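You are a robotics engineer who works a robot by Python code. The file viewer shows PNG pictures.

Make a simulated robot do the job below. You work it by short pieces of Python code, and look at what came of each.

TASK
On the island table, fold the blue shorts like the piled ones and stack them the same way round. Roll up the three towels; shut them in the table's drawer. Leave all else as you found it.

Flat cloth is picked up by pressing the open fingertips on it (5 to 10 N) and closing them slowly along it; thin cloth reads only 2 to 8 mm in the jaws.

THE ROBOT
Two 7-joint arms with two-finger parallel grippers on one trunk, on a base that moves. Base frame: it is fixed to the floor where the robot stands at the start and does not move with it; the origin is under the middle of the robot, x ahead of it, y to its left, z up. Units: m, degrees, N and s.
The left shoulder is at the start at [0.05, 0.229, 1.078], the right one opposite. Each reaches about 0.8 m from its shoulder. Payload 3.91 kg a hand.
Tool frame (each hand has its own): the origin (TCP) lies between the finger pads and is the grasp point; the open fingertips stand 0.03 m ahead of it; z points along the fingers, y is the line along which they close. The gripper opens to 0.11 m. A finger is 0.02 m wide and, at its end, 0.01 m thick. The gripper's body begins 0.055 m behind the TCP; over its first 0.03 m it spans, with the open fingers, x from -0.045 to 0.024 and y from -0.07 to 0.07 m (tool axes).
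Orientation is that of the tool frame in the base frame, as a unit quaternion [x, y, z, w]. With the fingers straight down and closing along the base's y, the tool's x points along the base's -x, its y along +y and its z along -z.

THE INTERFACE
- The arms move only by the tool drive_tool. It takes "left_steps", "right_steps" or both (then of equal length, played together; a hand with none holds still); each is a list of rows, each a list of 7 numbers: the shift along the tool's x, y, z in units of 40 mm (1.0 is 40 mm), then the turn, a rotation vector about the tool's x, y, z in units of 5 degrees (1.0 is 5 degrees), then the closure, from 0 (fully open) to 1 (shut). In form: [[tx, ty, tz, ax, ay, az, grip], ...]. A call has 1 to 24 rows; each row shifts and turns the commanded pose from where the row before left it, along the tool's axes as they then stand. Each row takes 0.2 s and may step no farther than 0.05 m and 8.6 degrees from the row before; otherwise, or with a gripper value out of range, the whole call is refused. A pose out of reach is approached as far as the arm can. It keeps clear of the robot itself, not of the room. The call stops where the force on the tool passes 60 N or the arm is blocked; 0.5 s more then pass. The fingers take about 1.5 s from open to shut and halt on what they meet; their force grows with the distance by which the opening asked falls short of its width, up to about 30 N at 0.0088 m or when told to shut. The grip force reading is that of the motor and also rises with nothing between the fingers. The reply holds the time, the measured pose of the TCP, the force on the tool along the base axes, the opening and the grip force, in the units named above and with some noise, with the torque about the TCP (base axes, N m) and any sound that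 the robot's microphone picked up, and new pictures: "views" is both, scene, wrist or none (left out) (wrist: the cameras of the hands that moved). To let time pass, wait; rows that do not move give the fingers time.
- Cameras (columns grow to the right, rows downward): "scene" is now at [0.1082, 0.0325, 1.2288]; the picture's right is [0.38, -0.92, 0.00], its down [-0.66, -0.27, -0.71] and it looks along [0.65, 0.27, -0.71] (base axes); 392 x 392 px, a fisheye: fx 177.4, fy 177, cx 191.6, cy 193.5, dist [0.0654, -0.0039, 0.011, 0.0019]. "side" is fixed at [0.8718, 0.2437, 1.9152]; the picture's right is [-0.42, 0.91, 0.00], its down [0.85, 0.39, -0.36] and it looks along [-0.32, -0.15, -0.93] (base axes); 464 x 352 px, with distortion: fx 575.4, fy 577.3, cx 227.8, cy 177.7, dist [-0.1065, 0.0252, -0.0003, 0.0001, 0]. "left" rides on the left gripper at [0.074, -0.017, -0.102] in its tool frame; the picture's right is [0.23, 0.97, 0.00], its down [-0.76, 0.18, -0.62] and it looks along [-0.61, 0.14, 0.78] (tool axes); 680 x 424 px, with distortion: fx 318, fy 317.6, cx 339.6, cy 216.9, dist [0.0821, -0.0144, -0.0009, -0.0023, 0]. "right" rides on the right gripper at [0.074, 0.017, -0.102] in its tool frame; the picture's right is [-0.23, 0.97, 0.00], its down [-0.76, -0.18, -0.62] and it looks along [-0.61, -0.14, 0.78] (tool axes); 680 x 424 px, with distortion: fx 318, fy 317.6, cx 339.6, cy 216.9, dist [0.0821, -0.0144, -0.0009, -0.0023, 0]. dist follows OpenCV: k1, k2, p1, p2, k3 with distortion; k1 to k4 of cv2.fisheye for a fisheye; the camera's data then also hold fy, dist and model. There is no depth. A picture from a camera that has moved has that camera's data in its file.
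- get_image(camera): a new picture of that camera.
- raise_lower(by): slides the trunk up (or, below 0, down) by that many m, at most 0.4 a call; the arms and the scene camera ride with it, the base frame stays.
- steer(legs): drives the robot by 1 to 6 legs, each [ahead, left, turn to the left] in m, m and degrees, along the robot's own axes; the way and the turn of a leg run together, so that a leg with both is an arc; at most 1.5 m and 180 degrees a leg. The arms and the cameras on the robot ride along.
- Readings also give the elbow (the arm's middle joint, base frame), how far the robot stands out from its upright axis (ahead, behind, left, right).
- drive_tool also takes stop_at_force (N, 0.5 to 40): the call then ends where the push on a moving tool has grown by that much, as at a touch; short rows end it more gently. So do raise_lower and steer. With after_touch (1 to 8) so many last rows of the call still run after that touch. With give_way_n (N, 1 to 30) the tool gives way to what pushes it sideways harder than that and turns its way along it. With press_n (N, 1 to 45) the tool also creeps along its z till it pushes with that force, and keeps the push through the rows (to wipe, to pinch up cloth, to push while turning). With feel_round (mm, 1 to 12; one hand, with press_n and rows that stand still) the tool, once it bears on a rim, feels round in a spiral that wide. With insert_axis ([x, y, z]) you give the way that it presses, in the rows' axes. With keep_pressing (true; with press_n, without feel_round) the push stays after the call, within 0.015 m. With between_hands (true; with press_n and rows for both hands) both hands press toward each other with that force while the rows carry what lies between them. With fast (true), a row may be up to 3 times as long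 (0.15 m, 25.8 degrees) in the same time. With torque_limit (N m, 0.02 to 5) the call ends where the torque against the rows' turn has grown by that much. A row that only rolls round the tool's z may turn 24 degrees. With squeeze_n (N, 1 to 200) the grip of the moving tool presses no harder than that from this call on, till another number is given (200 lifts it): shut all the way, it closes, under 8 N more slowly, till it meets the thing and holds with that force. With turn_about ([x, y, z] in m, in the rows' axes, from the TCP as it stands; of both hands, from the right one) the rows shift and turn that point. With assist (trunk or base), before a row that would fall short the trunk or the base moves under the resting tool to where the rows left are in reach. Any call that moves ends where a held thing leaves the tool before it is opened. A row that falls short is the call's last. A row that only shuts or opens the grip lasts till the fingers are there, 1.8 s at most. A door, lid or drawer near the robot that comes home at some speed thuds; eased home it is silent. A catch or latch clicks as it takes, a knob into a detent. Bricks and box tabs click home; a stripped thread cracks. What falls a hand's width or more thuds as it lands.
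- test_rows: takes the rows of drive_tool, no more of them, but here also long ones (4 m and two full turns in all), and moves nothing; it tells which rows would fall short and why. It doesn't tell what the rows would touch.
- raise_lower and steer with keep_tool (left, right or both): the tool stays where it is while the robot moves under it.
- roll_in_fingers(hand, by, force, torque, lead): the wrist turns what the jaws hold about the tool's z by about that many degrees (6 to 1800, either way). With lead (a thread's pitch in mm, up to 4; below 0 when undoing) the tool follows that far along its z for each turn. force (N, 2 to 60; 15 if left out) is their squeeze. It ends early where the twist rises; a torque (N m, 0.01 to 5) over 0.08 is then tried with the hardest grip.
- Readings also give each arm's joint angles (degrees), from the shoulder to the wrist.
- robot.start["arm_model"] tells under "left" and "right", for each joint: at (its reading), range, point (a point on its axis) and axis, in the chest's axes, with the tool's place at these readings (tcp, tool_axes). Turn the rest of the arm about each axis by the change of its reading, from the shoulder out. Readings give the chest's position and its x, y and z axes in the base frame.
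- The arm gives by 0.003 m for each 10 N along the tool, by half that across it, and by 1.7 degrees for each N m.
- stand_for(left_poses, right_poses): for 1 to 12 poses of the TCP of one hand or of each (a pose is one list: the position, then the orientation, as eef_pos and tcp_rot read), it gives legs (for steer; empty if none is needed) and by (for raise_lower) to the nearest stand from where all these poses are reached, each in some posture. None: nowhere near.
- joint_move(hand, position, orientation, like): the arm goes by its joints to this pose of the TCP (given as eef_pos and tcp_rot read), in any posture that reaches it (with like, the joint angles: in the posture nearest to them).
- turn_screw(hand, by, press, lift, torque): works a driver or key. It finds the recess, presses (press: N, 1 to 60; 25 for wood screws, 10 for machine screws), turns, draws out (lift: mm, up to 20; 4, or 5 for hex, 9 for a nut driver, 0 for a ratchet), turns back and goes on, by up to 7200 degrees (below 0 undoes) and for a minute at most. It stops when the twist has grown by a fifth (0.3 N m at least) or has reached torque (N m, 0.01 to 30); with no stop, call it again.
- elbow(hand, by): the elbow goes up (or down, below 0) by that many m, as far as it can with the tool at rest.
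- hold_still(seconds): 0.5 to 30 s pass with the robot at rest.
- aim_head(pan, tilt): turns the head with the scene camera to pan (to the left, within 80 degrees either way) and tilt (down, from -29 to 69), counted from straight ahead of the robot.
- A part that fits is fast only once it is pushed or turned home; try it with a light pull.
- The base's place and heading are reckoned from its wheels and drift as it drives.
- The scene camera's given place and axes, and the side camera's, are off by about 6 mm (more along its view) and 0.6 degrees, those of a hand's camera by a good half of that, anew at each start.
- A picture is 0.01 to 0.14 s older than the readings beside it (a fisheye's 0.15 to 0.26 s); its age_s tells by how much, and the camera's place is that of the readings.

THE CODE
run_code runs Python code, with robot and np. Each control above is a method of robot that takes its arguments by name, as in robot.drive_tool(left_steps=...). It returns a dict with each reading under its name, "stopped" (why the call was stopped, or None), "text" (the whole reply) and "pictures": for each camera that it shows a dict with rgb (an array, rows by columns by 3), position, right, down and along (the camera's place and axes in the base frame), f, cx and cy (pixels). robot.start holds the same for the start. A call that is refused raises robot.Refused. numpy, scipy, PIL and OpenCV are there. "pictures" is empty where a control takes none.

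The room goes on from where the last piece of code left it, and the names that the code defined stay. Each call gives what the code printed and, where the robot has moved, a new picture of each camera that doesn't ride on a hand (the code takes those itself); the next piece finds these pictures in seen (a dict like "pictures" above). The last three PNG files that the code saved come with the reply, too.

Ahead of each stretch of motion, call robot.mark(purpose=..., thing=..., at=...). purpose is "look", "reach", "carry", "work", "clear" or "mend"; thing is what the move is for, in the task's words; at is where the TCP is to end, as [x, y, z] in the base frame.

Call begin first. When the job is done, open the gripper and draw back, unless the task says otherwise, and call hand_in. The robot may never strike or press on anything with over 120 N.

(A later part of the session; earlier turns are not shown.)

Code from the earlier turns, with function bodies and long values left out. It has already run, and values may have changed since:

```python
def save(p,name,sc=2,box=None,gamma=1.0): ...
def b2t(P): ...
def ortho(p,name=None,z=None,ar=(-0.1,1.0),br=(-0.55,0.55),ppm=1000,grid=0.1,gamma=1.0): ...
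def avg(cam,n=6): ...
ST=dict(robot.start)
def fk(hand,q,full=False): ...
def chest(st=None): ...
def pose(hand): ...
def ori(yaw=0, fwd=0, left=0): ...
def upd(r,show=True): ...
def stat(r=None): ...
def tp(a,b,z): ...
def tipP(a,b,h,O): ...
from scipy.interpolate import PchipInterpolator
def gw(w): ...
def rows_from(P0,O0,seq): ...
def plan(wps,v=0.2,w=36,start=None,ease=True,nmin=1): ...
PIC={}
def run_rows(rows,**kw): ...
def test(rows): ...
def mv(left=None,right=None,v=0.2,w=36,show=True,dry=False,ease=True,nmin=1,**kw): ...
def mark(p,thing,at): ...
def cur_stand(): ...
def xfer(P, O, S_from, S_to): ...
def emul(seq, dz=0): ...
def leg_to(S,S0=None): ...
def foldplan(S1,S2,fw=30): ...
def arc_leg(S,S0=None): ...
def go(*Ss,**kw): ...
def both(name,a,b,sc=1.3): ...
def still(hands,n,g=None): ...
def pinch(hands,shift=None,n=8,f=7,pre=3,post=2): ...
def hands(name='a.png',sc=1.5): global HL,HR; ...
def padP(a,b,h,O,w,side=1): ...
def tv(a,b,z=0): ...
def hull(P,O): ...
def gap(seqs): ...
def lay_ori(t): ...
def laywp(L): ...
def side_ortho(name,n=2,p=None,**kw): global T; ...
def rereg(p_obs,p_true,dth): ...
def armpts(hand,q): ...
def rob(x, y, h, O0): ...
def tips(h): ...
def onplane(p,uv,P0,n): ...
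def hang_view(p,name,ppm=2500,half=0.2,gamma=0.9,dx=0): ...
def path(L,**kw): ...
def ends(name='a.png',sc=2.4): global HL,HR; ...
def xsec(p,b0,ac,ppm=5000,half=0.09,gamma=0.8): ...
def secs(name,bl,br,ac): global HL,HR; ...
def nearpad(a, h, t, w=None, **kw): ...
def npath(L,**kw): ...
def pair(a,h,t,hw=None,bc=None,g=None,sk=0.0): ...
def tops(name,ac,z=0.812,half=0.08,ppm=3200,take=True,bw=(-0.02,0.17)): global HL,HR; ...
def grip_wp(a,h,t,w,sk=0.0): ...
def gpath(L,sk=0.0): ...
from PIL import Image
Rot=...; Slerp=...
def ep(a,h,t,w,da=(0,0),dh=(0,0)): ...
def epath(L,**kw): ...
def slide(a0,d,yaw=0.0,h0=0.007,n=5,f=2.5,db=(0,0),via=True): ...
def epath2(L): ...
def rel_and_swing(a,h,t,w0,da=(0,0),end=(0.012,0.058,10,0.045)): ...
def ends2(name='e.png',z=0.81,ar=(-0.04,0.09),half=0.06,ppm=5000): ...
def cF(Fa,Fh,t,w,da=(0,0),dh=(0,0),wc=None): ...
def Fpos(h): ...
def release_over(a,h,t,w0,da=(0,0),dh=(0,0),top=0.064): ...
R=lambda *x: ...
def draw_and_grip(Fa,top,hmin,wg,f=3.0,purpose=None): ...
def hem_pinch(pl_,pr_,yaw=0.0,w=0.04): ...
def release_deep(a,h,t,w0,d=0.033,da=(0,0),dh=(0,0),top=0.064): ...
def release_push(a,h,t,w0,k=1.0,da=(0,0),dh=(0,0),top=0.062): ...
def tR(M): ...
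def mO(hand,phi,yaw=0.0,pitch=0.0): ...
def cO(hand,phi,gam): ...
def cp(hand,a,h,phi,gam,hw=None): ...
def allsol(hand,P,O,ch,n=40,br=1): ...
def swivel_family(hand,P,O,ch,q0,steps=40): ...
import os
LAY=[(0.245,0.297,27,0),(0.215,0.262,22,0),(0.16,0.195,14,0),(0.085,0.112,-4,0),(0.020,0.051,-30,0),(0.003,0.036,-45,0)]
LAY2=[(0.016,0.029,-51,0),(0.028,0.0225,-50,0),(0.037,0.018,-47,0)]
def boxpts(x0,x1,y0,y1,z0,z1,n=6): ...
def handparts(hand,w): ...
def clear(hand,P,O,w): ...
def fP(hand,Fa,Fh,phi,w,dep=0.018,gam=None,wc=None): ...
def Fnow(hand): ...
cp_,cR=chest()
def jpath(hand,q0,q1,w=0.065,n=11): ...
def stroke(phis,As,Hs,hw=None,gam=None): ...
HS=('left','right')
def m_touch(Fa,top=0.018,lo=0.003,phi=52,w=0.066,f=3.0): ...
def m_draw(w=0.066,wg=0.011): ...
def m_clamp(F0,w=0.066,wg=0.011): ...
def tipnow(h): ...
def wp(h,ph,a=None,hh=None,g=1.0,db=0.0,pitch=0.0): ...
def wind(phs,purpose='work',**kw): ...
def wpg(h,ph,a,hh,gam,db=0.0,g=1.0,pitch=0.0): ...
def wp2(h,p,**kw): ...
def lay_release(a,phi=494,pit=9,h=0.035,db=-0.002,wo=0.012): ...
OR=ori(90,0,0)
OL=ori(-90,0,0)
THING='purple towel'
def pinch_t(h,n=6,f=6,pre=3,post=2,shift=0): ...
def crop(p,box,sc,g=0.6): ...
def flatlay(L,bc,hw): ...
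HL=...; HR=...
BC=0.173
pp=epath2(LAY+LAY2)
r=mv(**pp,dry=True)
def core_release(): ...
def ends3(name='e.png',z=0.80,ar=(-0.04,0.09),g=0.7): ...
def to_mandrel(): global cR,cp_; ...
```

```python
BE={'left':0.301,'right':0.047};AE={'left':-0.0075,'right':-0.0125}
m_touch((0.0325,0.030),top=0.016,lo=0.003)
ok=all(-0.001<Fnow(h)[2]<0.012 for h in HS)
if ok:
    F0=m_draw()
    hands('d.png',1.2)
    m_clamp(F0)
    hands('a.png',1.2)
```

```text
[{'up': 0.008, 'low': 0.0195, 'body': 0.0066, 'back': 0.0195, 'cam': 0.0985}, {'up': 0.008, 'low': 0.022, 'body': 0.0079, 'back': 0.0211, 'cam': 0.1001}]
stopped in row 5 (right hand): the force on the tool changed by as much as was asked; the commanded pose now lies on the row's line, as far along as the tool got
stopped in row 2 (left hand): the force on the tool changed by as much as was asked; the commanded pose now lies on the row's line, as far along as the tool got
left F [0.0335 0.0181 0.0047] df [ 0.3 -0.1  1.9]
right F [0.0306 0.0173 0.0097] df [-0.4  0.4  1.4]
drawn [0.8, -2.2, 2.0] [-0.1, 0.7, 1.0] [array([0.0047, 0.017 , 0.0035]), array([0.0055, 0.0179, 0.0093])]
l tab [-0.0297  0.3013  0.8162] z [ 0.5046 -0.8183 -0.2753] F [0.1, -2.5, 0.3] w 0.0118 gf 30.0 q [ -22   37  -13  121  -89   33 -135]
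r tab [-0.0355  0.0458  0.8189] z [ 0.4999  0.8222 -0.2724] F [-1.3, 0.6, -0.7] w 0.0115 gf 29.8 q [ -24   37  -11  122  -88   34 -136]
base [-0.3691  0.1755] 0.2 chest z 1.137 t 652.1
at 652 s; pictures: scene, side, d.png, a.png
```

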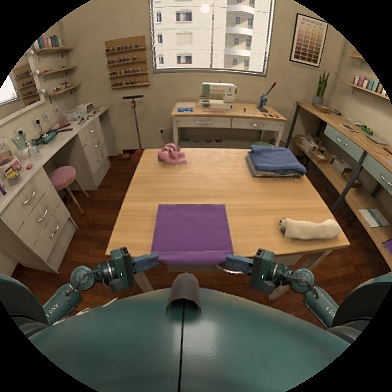

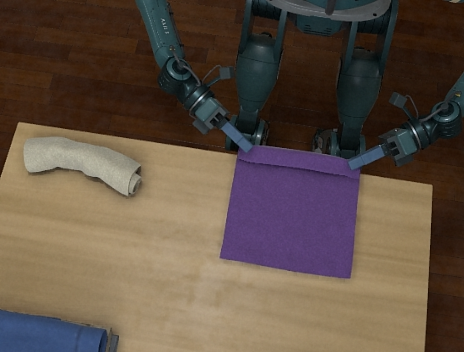

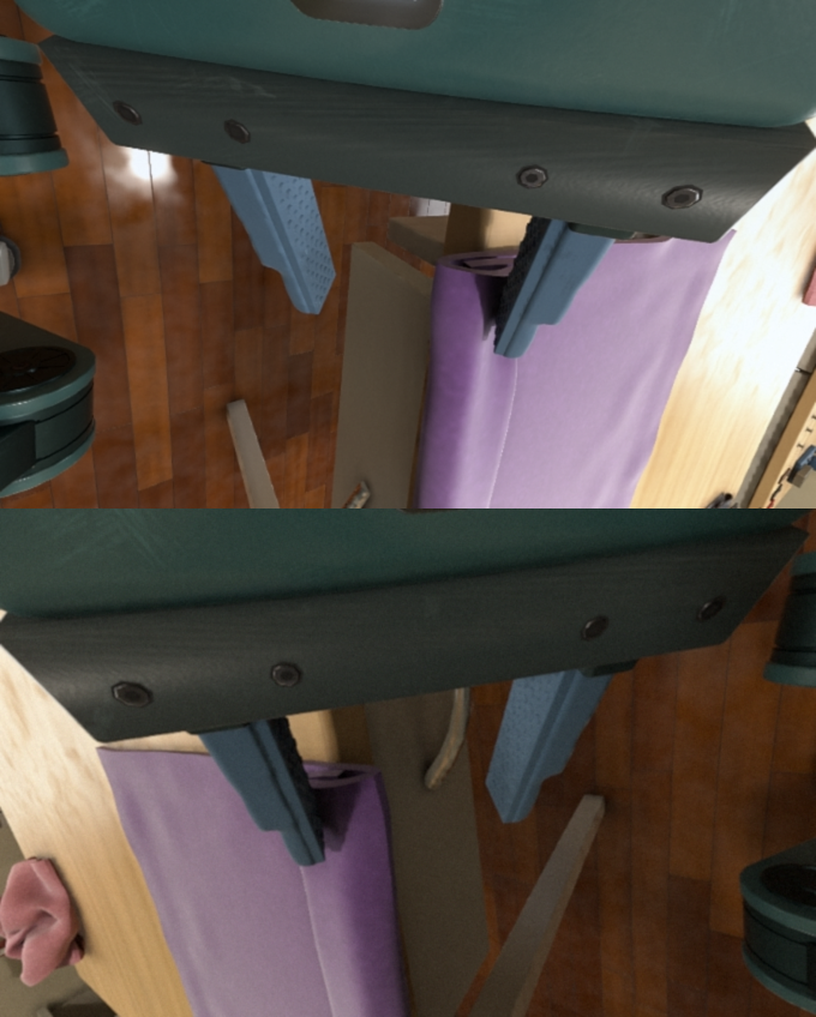

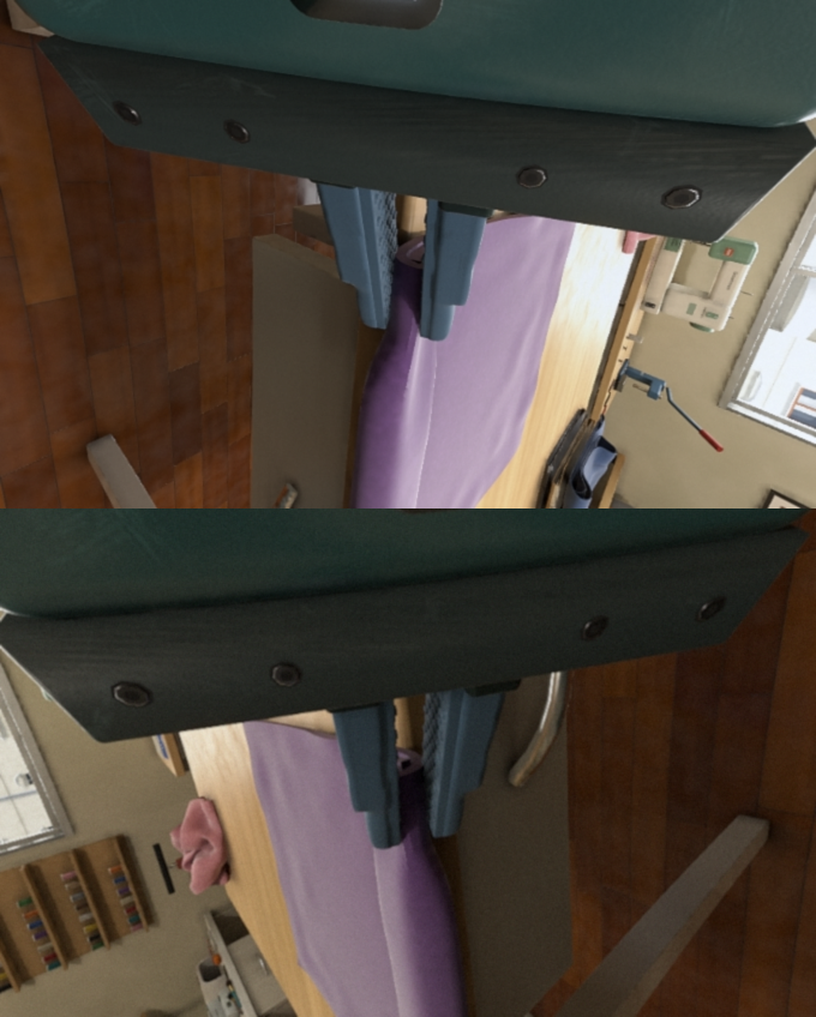

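```python
TB={h:tipnow(h)[1]+(0.001 if h=='left' else -0.001) for h in HS}
print([tipnow(h) for h in HS])
KU=[28,50,90,140,180,220,270,320,360,385,410,435,455,475,490,502]
def mkpath(ex,aend=0.075):
    d=aend-0.075
    A=PchipInterpolator(KU,[-0.008,-0.005,0.005,0.015,0.025,0.04,0.06,0.085,0.10,0.112+d*0.3,0.135+d*0.6,0.175+d,0.185+d,0.14+d,0.10+d,aend])
    H=PchipInterpolator(KU,[0.005,0.026,0.05,0.085,0.125,0.195,0.23,0.21,0.175,0.165,0.155,0.14,0.112,0.078,0.05,0.037])
    G=PchipInterpolator(KU,[35]*9+[35+ex,35+ex,35+ex*0.3]+[35]*4)
    Pp=PchipInterpolator(KU,[0]*13+[3,8,12])
    D=PchipInterpolator(KU,[0]*8+[-0.001,-0.002,-0.002,-0.001,-0.001,-0.001,-0.002,-0.003])
    return lambda h,p,**kw: wpg(h,p,A(p),H(p),G(p),db=D(p),pitch=Pp(p),**kw)
pht=np.r_[55,90,125,160,195,230,265,300,330,355,370,380,390,400,410,420,430,440,452,464,476,486,494,502]
for ex in (0,3,6,9):
    f=mkpath(ex)
    print(ex,test({h:rows_from(*pose(h),[f(h,p) for p in pht]) for h in HS})['text'][:260])
print([(int(p),min(clear('left',*f('left',p)[:2],0.011).values())) for p in np.r_[np.arange(36,490,20),490,496,502]])
```

```text
[array([-0.0071,  0.2767,  0.0059]), array([-0.0081,  0.0705,  0.0107])]
0 left hand would fall short: row 16, 17, 18, 19, 20, 21, 22, 23, 24 (row 16: joint 3, 7 at its end (1 is at the shoulder); short by 0.021 m and 12.0 degrees; another posture of the arm reaches the last pose; with assist the robot looks for a place from which th
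3 every row is in reach
6 every row is in reach
9 every row is in reach
[(36, 0.0039), (56, 0.0165), (76, 0.0291), (96, 0.0411), (116, 0.044), (136, 0.0367), (156, 0.0369), (176, 0.0481), (196, 0.0551), (216, 0.0405), (236, 0.0273), (256, 0.0302), (276, 0.0353), (296, 0.0316), (316, 0.0508), (336, 0.0947), (356, 0.0987), (376, 0.1042), (396, 0.1169), (416, 0.1311), (436, 0.1247), (456, 0.0977), (476, 0.0586), (490, 0.0247), (496, 0.0147), (502, 0.007)]
at 652 s; pictures: scene, side
```

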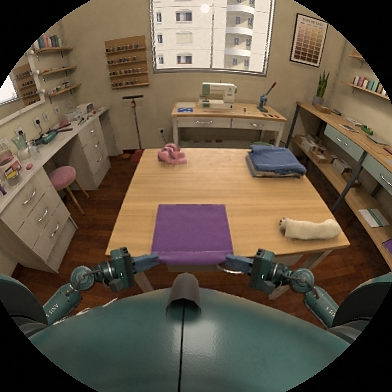

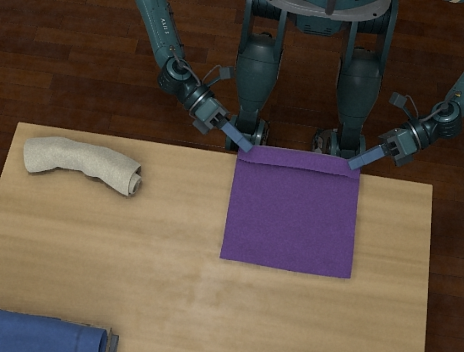

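```python
def seg(f,ph,**kw):
    rows={h:rows_from(*pose(h),[f(h,p) for p in ph]) for h in HS}
    m=max(np.linalg.norm(np.array(rows[h])[:,3:6],axis=1).max() for h in HS); assert m<1.72,m
    return run_rows(rows,**kw)
def wind_all(f,upto=452):
    mark('work',THING,f('left',502)[0])
    r=seg(f,np.r_[31,36,np.arange(43,350,7.6),353],squeeze_n=14)
    if r['stopped']: stat(r); return False
    t=test({h:rows_from(*pose(h),[f(h,p) for p in np.linspace(359,502,24)]) for h in HS})['text']
    if 'every row' not in t: print(t); stat(); return False
    r=seg(f,np.r_[np.arange(357,upto-2,5.5),upto]); stat(r)
    return not r['stopped']
f=mkpath(7)
ok=wind_all(f)
HL=avg('left',2);HR=avg('right',2);both('a.png',HL,HR,1.5)
save(avg('scene',2),'sc.png',5,box=(100,110,300,270),gamma=0.7)
save(avg('side',3),'s.png',4,box=(170,100,450,280),gamma=0.7)
```

```text
l tab [0.1768 0.3008 0.9327] z [-0.0216 -0.8185 -0.574 ] F [-0.3, -2.8, -0.8] w 0.007 gf 12.6 q [ 73  41 -79  74 130 -63 107]
r tab [0.1722 0.0469 0.9344] z [-0.0195  0.8189 -0.5736] F [0.6, -0.7, -1.5] w 0.0064 gf 14.5 q [ 71  43 -77  76 129 -63 108]
base [-0.3692  0.1754] 0.2 chest z 1.1371 t 666.6
  > left joints allow a turn about the tool's z of: [280.0, -80.0]
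  > right joints allow a turn about the tool's z of: [80.0, -290.0]
at 667 s; pictures: scene, side, a.png, sc.png, s.png
```

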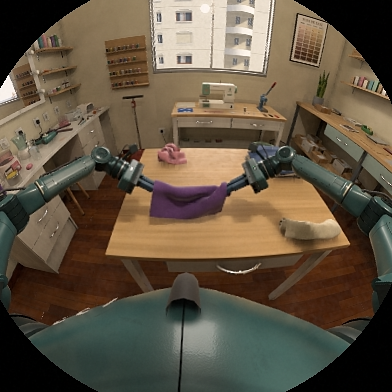

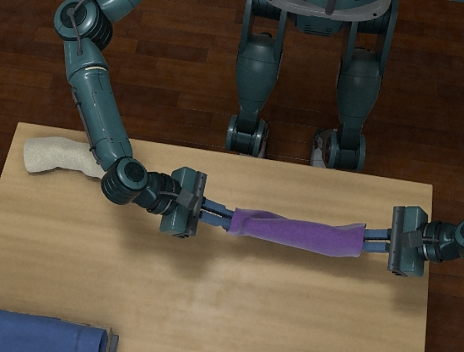

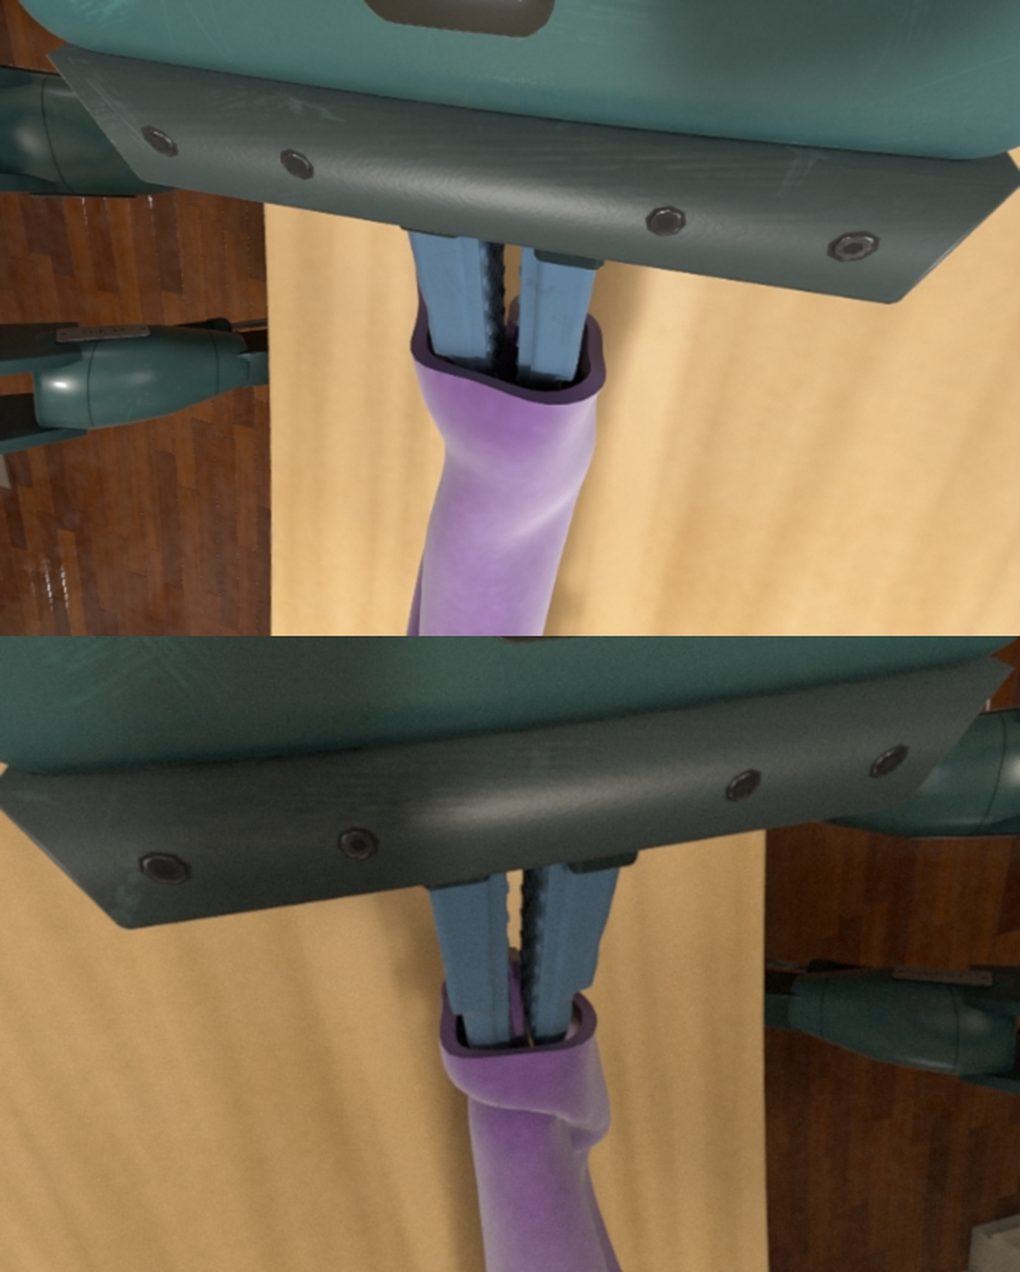

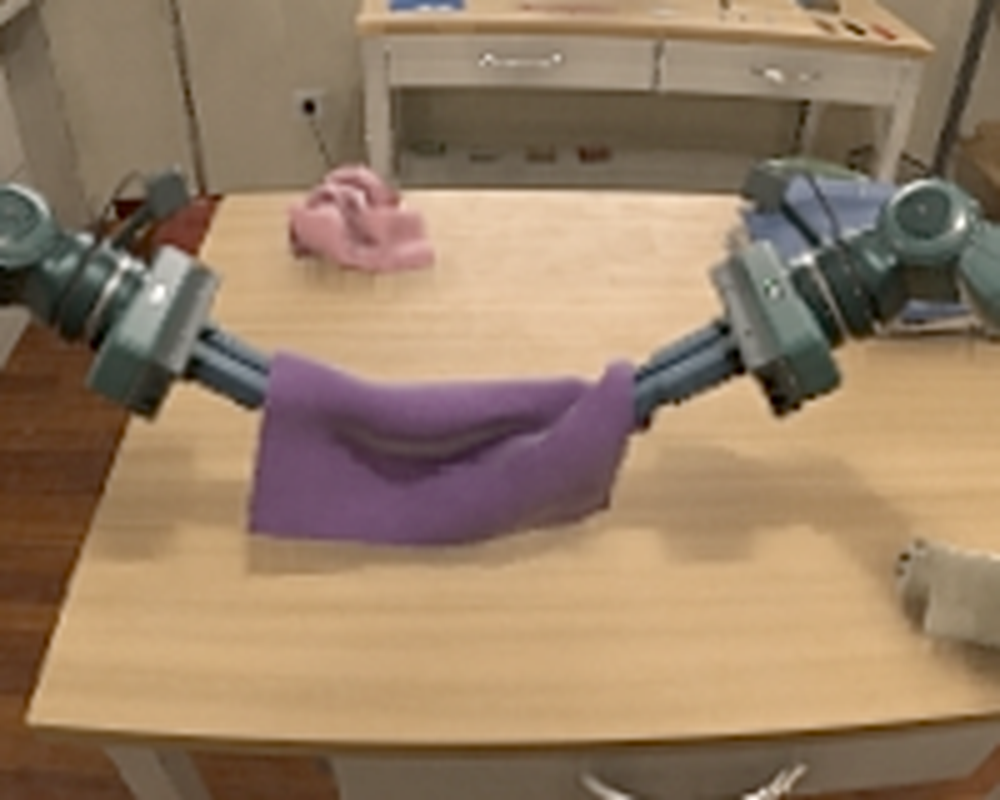

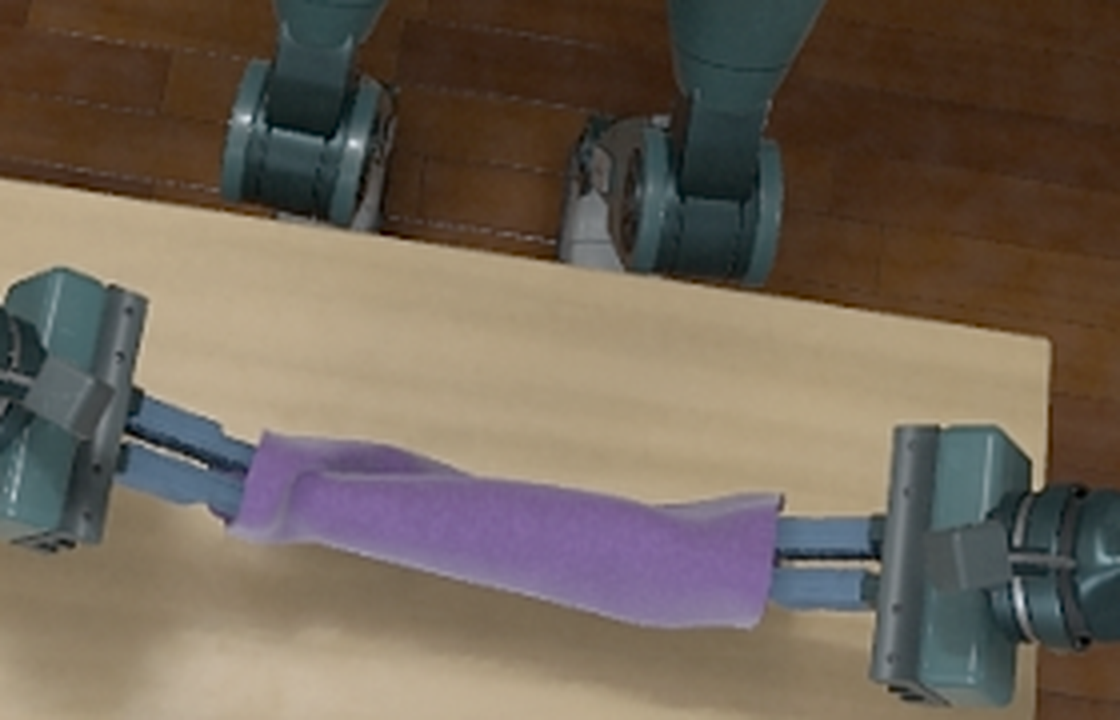

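```python
K3=[452,464,480,495,507,516]
A3=PchipInterpolator(K3,[0.1848,0.178,0.148,0.112,0.088,0.075]);H3=PchipInterpolator(K3,[0.1165,0.10,0.075,0.054,0.044,0.040])
P3=PchipInterpolator(K3,[0,0,3,8,14,18]);D3=PchipInterpolator(K3,[-0.001,0,0,-0.001,-0.002,-0.003])
f3=lambda h,p,**kw: wpg(h,p,A3(p),H3(p),35,db=D3(p),pitch=P3(p),**kw)
print([(int(p),min(clear('left',*f3('left',p)[:2],0.011).values())) for p in (490,496,502,508,512,516)])
ph=np.r_[454,np.arange(458,513,4.2),516]
t=test({h:rows_from(*pose(h),[f3(h,p) for p in ph]) for h in HS})['text'];print(t)
if 'every row' in t:
    mark('work',THING,f3('left',516)[0])
    r=seg(f3,ph);stat(r)
    HL=avg('left',2);HR=avg('right',2);both('a.png',HL,HR,1.5)
    save(avg('scene',2),'sc.png',5,box=(100,130,300,280),gamma=0.7)
    save(avg('side',3),'s.png',4,box=(170,100,450,280),gamma=0.7)
```

```text
[(490, 0.0315), (496, 0.0223), (502, 0.0165), (508, 0.0129), (512, 0.0112), (516, 0.0103)]
every row is in reach
l tab [0.0835 0.2962 0.8528] z [-0.5223 -0.7099 -0.4725] F [-0.6, -2.5, -0.1] w 0.0067 gf 12.9 q [ 70  34 -92  64 142 -85 152]
r tab [0.0785 0.0509 0.8543] z [-0.5271  0.7079 -0.4702] F [1.8, -1.5, -0.7] w 0.0054 gf 13.8 q [ 68  36 -90  66 140 -85 153]
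base [-0.3692  0.1754] 0.2 chest z 1.1376 t 671.2
  > left joints allow a turn about the tool's z of: [330.0, -30.0]
  > right joints allow a turn about the tool's z of: [30.0, -330.0]
at 671 s; pictures: scene, side, a.png, sc.png, s.png
```

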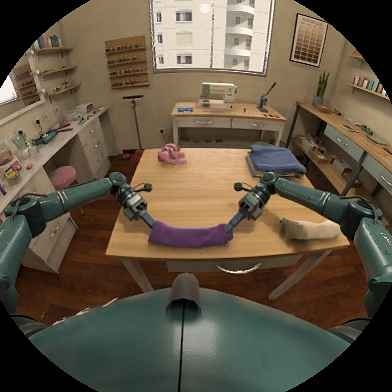

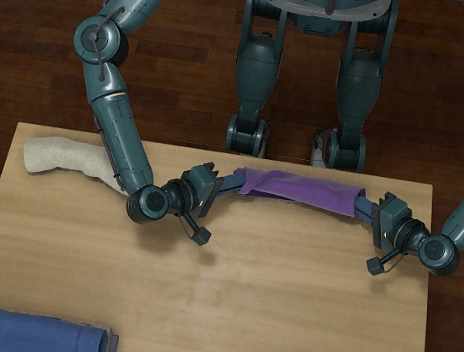

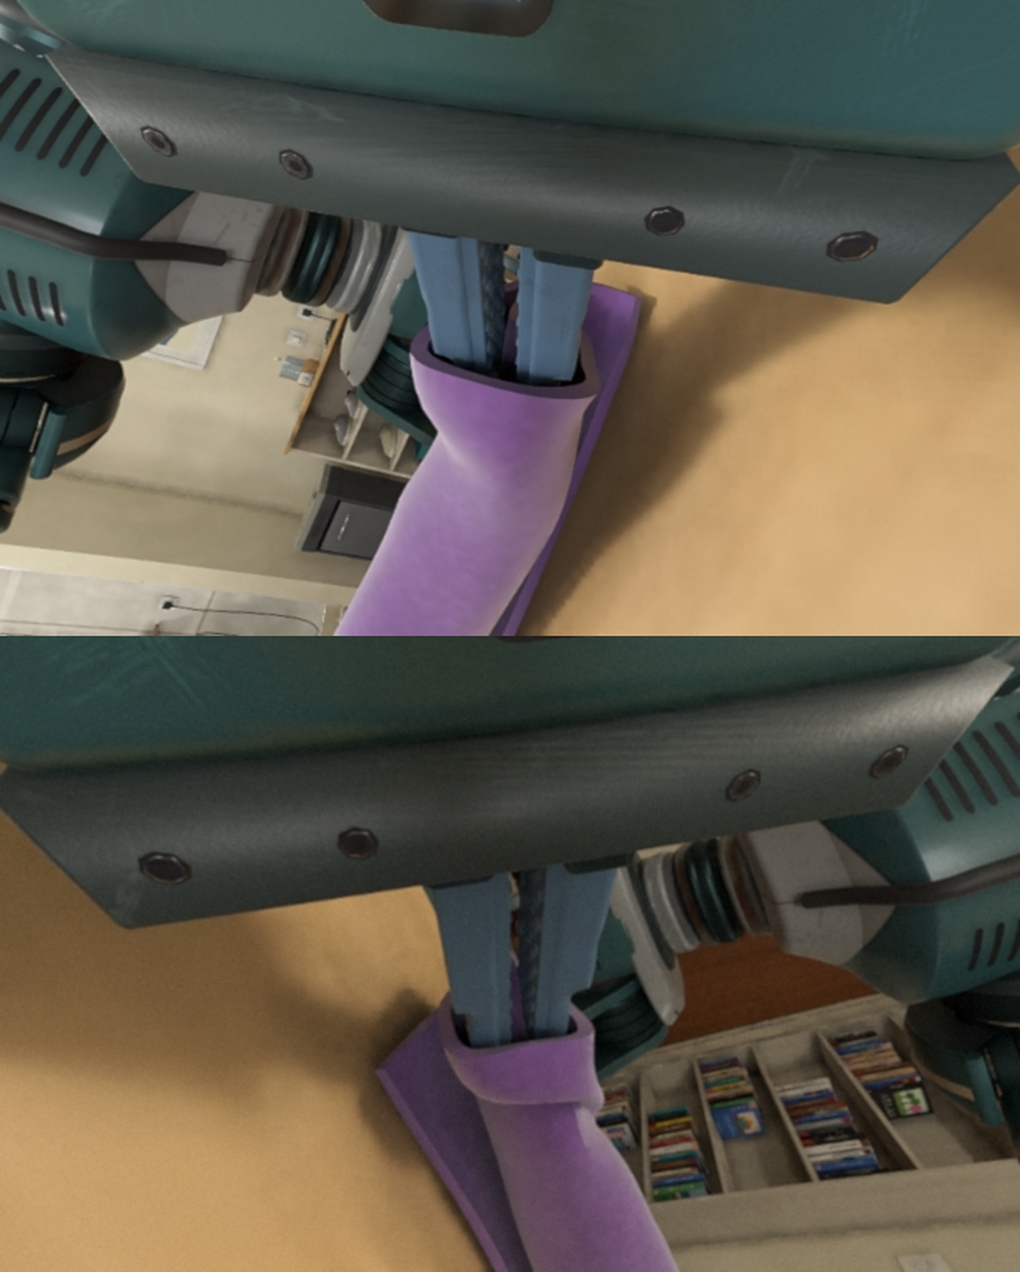

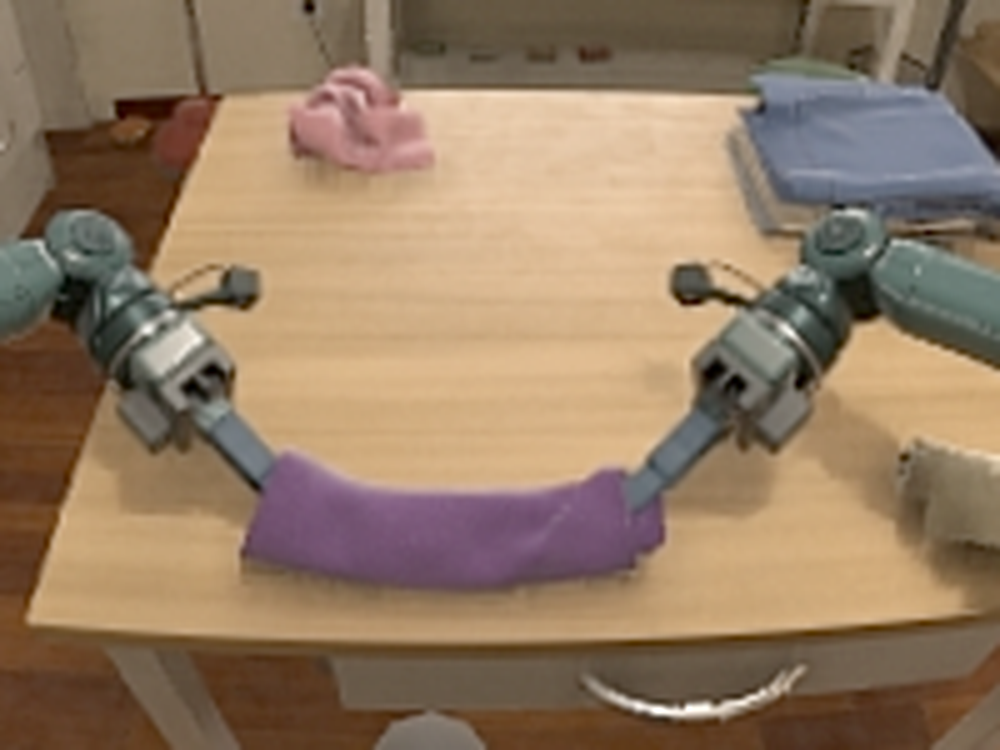

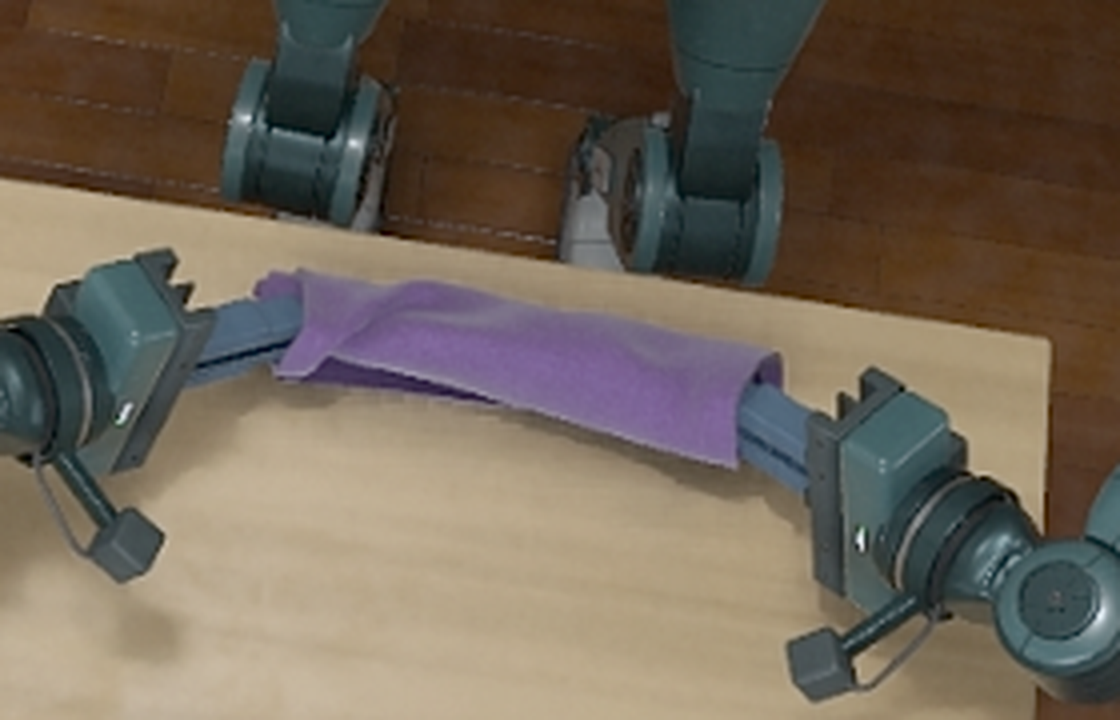

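```python
def out_right(a,phi,pit,h,db,bview):
    W={hd:[wpg(hd,phi,a,h,35,db=db,pitch=pit)] for hd in HS}
    print(clear('left',*W['left'][0][:2],0.012))
    mv(**W,v=0.04,show=False)
    mark('clear',THING,wpg('right',phi,a,h+0.01,35,db=0.05,pitch=pit)[0])
    run_rows(still(['right'],1,gw(0.012)),squeeze_n=200)
    mv(right=[wpg('right',phi,a+0.002,h+0.001,35,db=db+0.016,pitch=pit,g=gw(0.012)),wpg('right',phi-3,a+0.01,h+0.012,35,db=0.046,pitch=pit,g=gw(0.012))],v=0.06,show=False)
    PIC['r1']=avg('right',2)
    O0=pose('right')[1]; Om=ori(-10,-8,22); Oq=Slerp([0,1],Rot.from_matrix([O0,Om]))(0.25).as_matrix()
    W=[(tipP(AE['right']+a+0.01,bview-0.035,0.075,Oq),Oq,gw(0.025)),(tipP(AE['right']+a-0.005,bview-0.025,0.085,Om),Om,gw(0.05)),(tipP(AE['right']+a-0.015,bview,0.07,OR),OR,gw(0.09))]
    r=mv(right=W,dry=True,w=42)
    if 'every row' in r['text']:
        mark('reach',THING,W[-1][0]); mv(right=W,w=42,v=0.12)
out_right(0.073,516,18,0.036,-0.003,0.06)
hands('a.png',1.5)
p=avg('right',3); ortho(p,'e.png',z=0.812,ar=(-0.03,0.13),br=(0.0,0.22),ppm=4500,grid=0.01,gamma=0.7)
side_ortho('so.png',3,ar=(-0.04,0.2),br=(-0.04,0.40),ppm=2500,grid=0.02,gamma=0.7)
```

```text
{'up': 0.0177, 'low': 0.0368, 'body': 0.0063, 'back': 0.0415, 'cam': 0.0575}
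29 rows: every row is in reach
l tab [0.0816 0.2959 0.85  ] z [-0.5207 -0.7074 -0.4779] F [-1.2, -1.9, 0.2] w 0.0067 gf 13.1 q [ 70  34 -92  64 142 -85 152]
r tab [0.0454 0.0598 0.9   ] z [-0.0012  0.0016 -1.    ] F [0.3, -0.3, -0.6] w 0.0912 gf 0.0 q [ 81  37 -88 110  82 -89 -17]
base [-0.3692  0.1754] 0.2 chest z 1.1375 t 685.3
  > right joints allow a turn about the tool's z of: [190.0, -150.0]
  err right 0.2 mm 0.3 deg
at 685 s; pictures: scene, side, a.png, e.png, so.png
```

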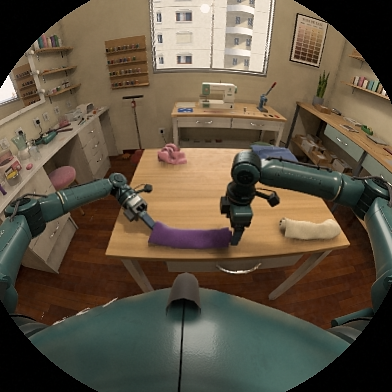

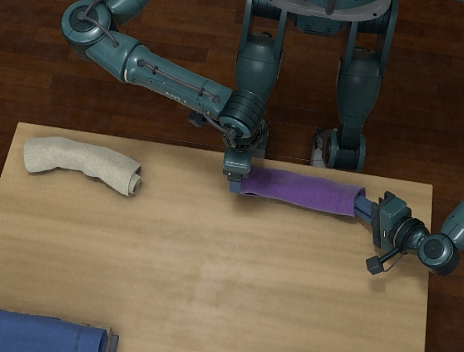

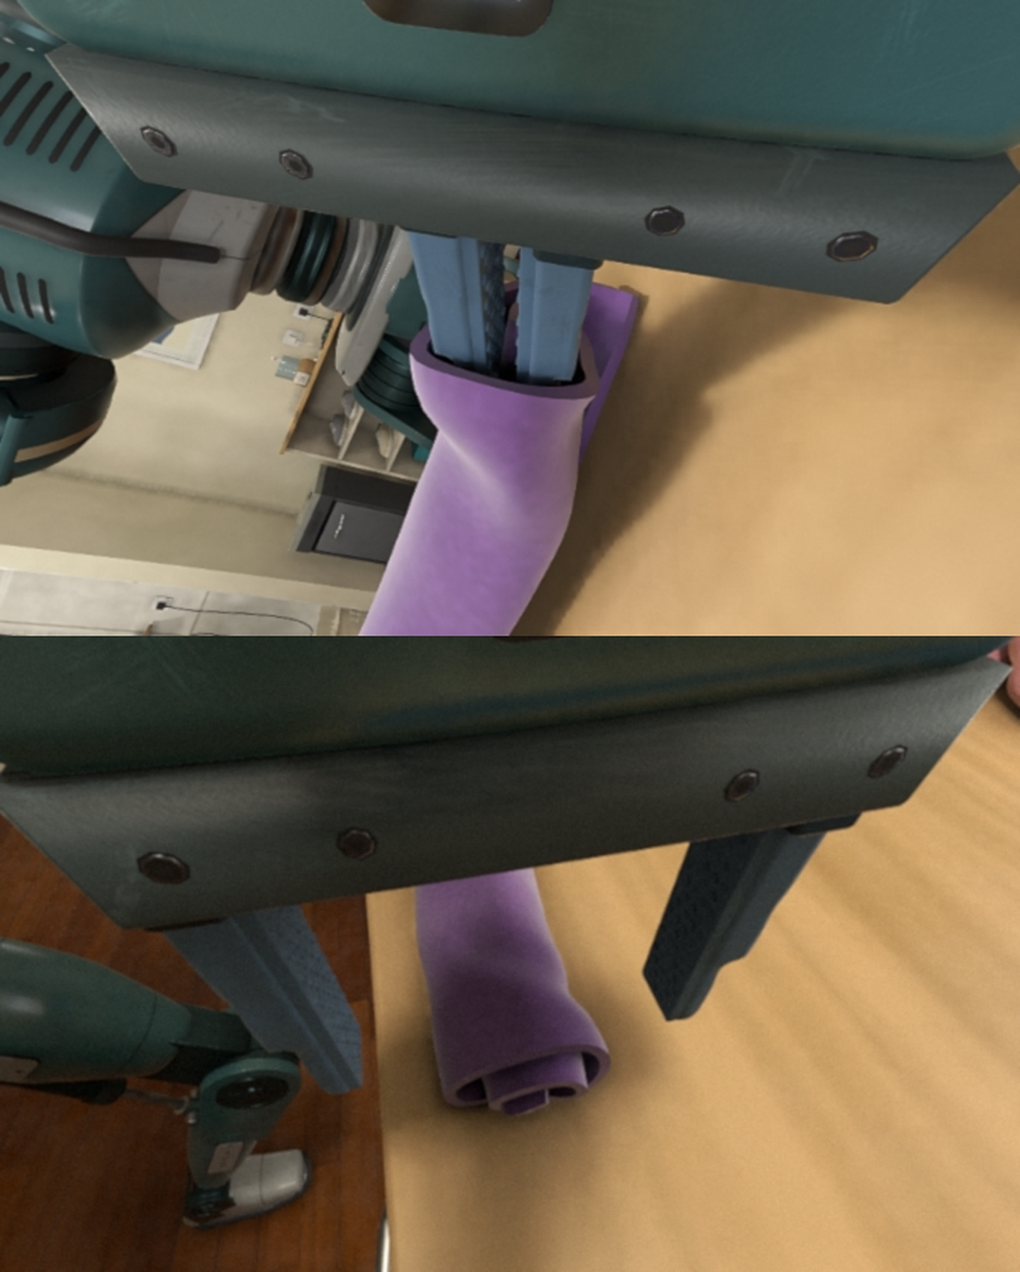

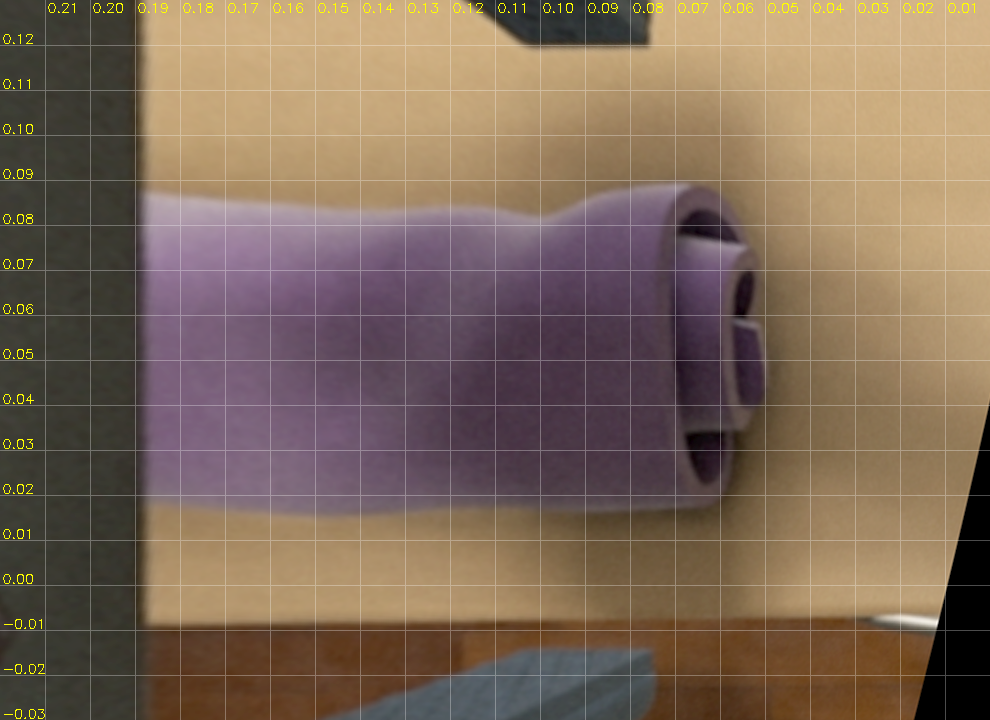

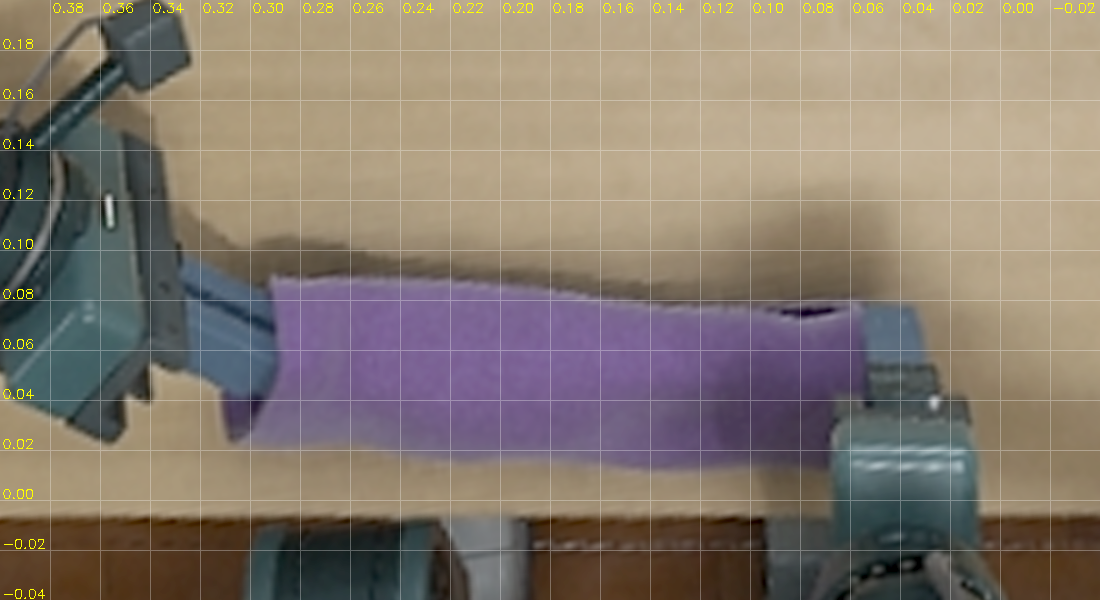

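```python
def top_grip(hs,pos,w0=0.088,via=True):
    W={}
    for h in hs:
        a,b=pos[h]; O=OL if h=='left' else OR; dz=0.006 if h=='left' else 0.0015
        b0=b2t(pose(h)[0])[1]
        W[h]=([(tipP(a,b+0.25*(b0-b),0.052+dz,O),O,gw(w0+0.002))] if via else [])+[(tipP(a,b,0.028+dz,O),O,gw(w0)),(tipP(a,b,dz,O),O,gw(w0-0.002))]
    mark('reach',THING,W[hs[0]][-1][0])
    mv(**W,v=0.12,show=False)
    r=run_rows({h:[[0,0,0,0,0,0,gw(w)] for w in (0.068,0.05,0.036)]+[[0,0,0,0,0,0,1.0]] for h in hs},squeeze_n=9); stat(r)
def out_left(a,bview):
    P0,O0=pose('left')
    mark('clear',THING,P0+tv(0.012,0.052,0.014))
    run_rows(still(['left'],1,gw(0.012)),squeeze_n=200)
    mv(left=[(P0+tv(0.004,0.022,0.003),O0,gw(0.012)),(P0+tv(0.014,0.056,0.015),O0,gw(0.012))],v=0.06,show=False)
    PIC['l1']=avg('left',2)
    O0=pose('left')[1]; Om=ori(10,-8,-22); Oq=Slerp([0,1],Rot.from_matrix([O0,Om]))(0.25).as_matrix()
    W=[(tipP(a+0.025,bview+0.035,0.08,Oq),Oq,gw(0.025)),(tipP(a+0.01,bview+0.025,0.09,Om),Om,gw(0.05)),(tipP(a,bview,0.072,OL),OL,gw(0.09))]
    r=mv(left=W,dry=True,w=42)
    if 'every row' in r['text']:
        mark('reach',THING,W[-1][0]); mv(left=W,w=42,v=0.12)
top_grip(['right'],{'right':(0.049,0.113)})
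if 0.012<ST['right_grip_width']<0.04:
    out_left(0.058,0.295)
hands('a.png',1.5)
p=avg('left',3); ortho(p,'e.png',z=0.812,ar=(-0.03,0.13),br=(0.14,0.36),ppm=4500,grid=0.01,gamma=0.7)
save(PIC['l1'],'l.png',1.5,gamma=0.7)
```

```text
l tab [0.0816 0.2959 0.8499] z [-0.5207 -0.7074 -0.4779] F [-1.1, -2.3, 0.3] w 0.0067 gf 13.0 q [ 70  34 -92  64 142 -85 152]
r tab [0.0491 0.1137 0.8322] z [ 0.0032  0.0024 -1.    ] F [0.2, 0.2, 0.7] w 0.0259 gf 5.3 q [ 75  26 -93 101  75 -83 -14]
base [-0.3691  0.1755] 0.2 chest z 1.1373 t 692.7
  > left_mean force: [-1.09, -2.1, 0.27]
  > right_mean force: [0.06, -0.05, 0.02]
  > right joints allow a turn about the tool's z of: [190.0, -160.0]
29 rows: every row is in reach
l tab [0.0582 0.2942 0.9021] z [-0.0032 -0.0024 -1.    ] F [-0.1, -0.7, 0.7] w 0.0886 gf 0.1 q [ 82  36 -89 107  83 -88 -20]
r tab [0.0491 0.1137 0.8318] z [ 0.0032  0.0024 -1.    ] F [0.2, 0.5, 1.0] w 0.025 gf 6.3 q [ 75  26 -93 101  75 -83 -14]
base [-0.3691  0.1755] 0.2 chest z 1.1374 t 702.0
  > left joints allow a turn about the tool's z of: [150.0, -190.0]
  err left 0.8 mm 0.3 deg
at 702 s; pictures: scene, side, a.png, e.png, l.png
```

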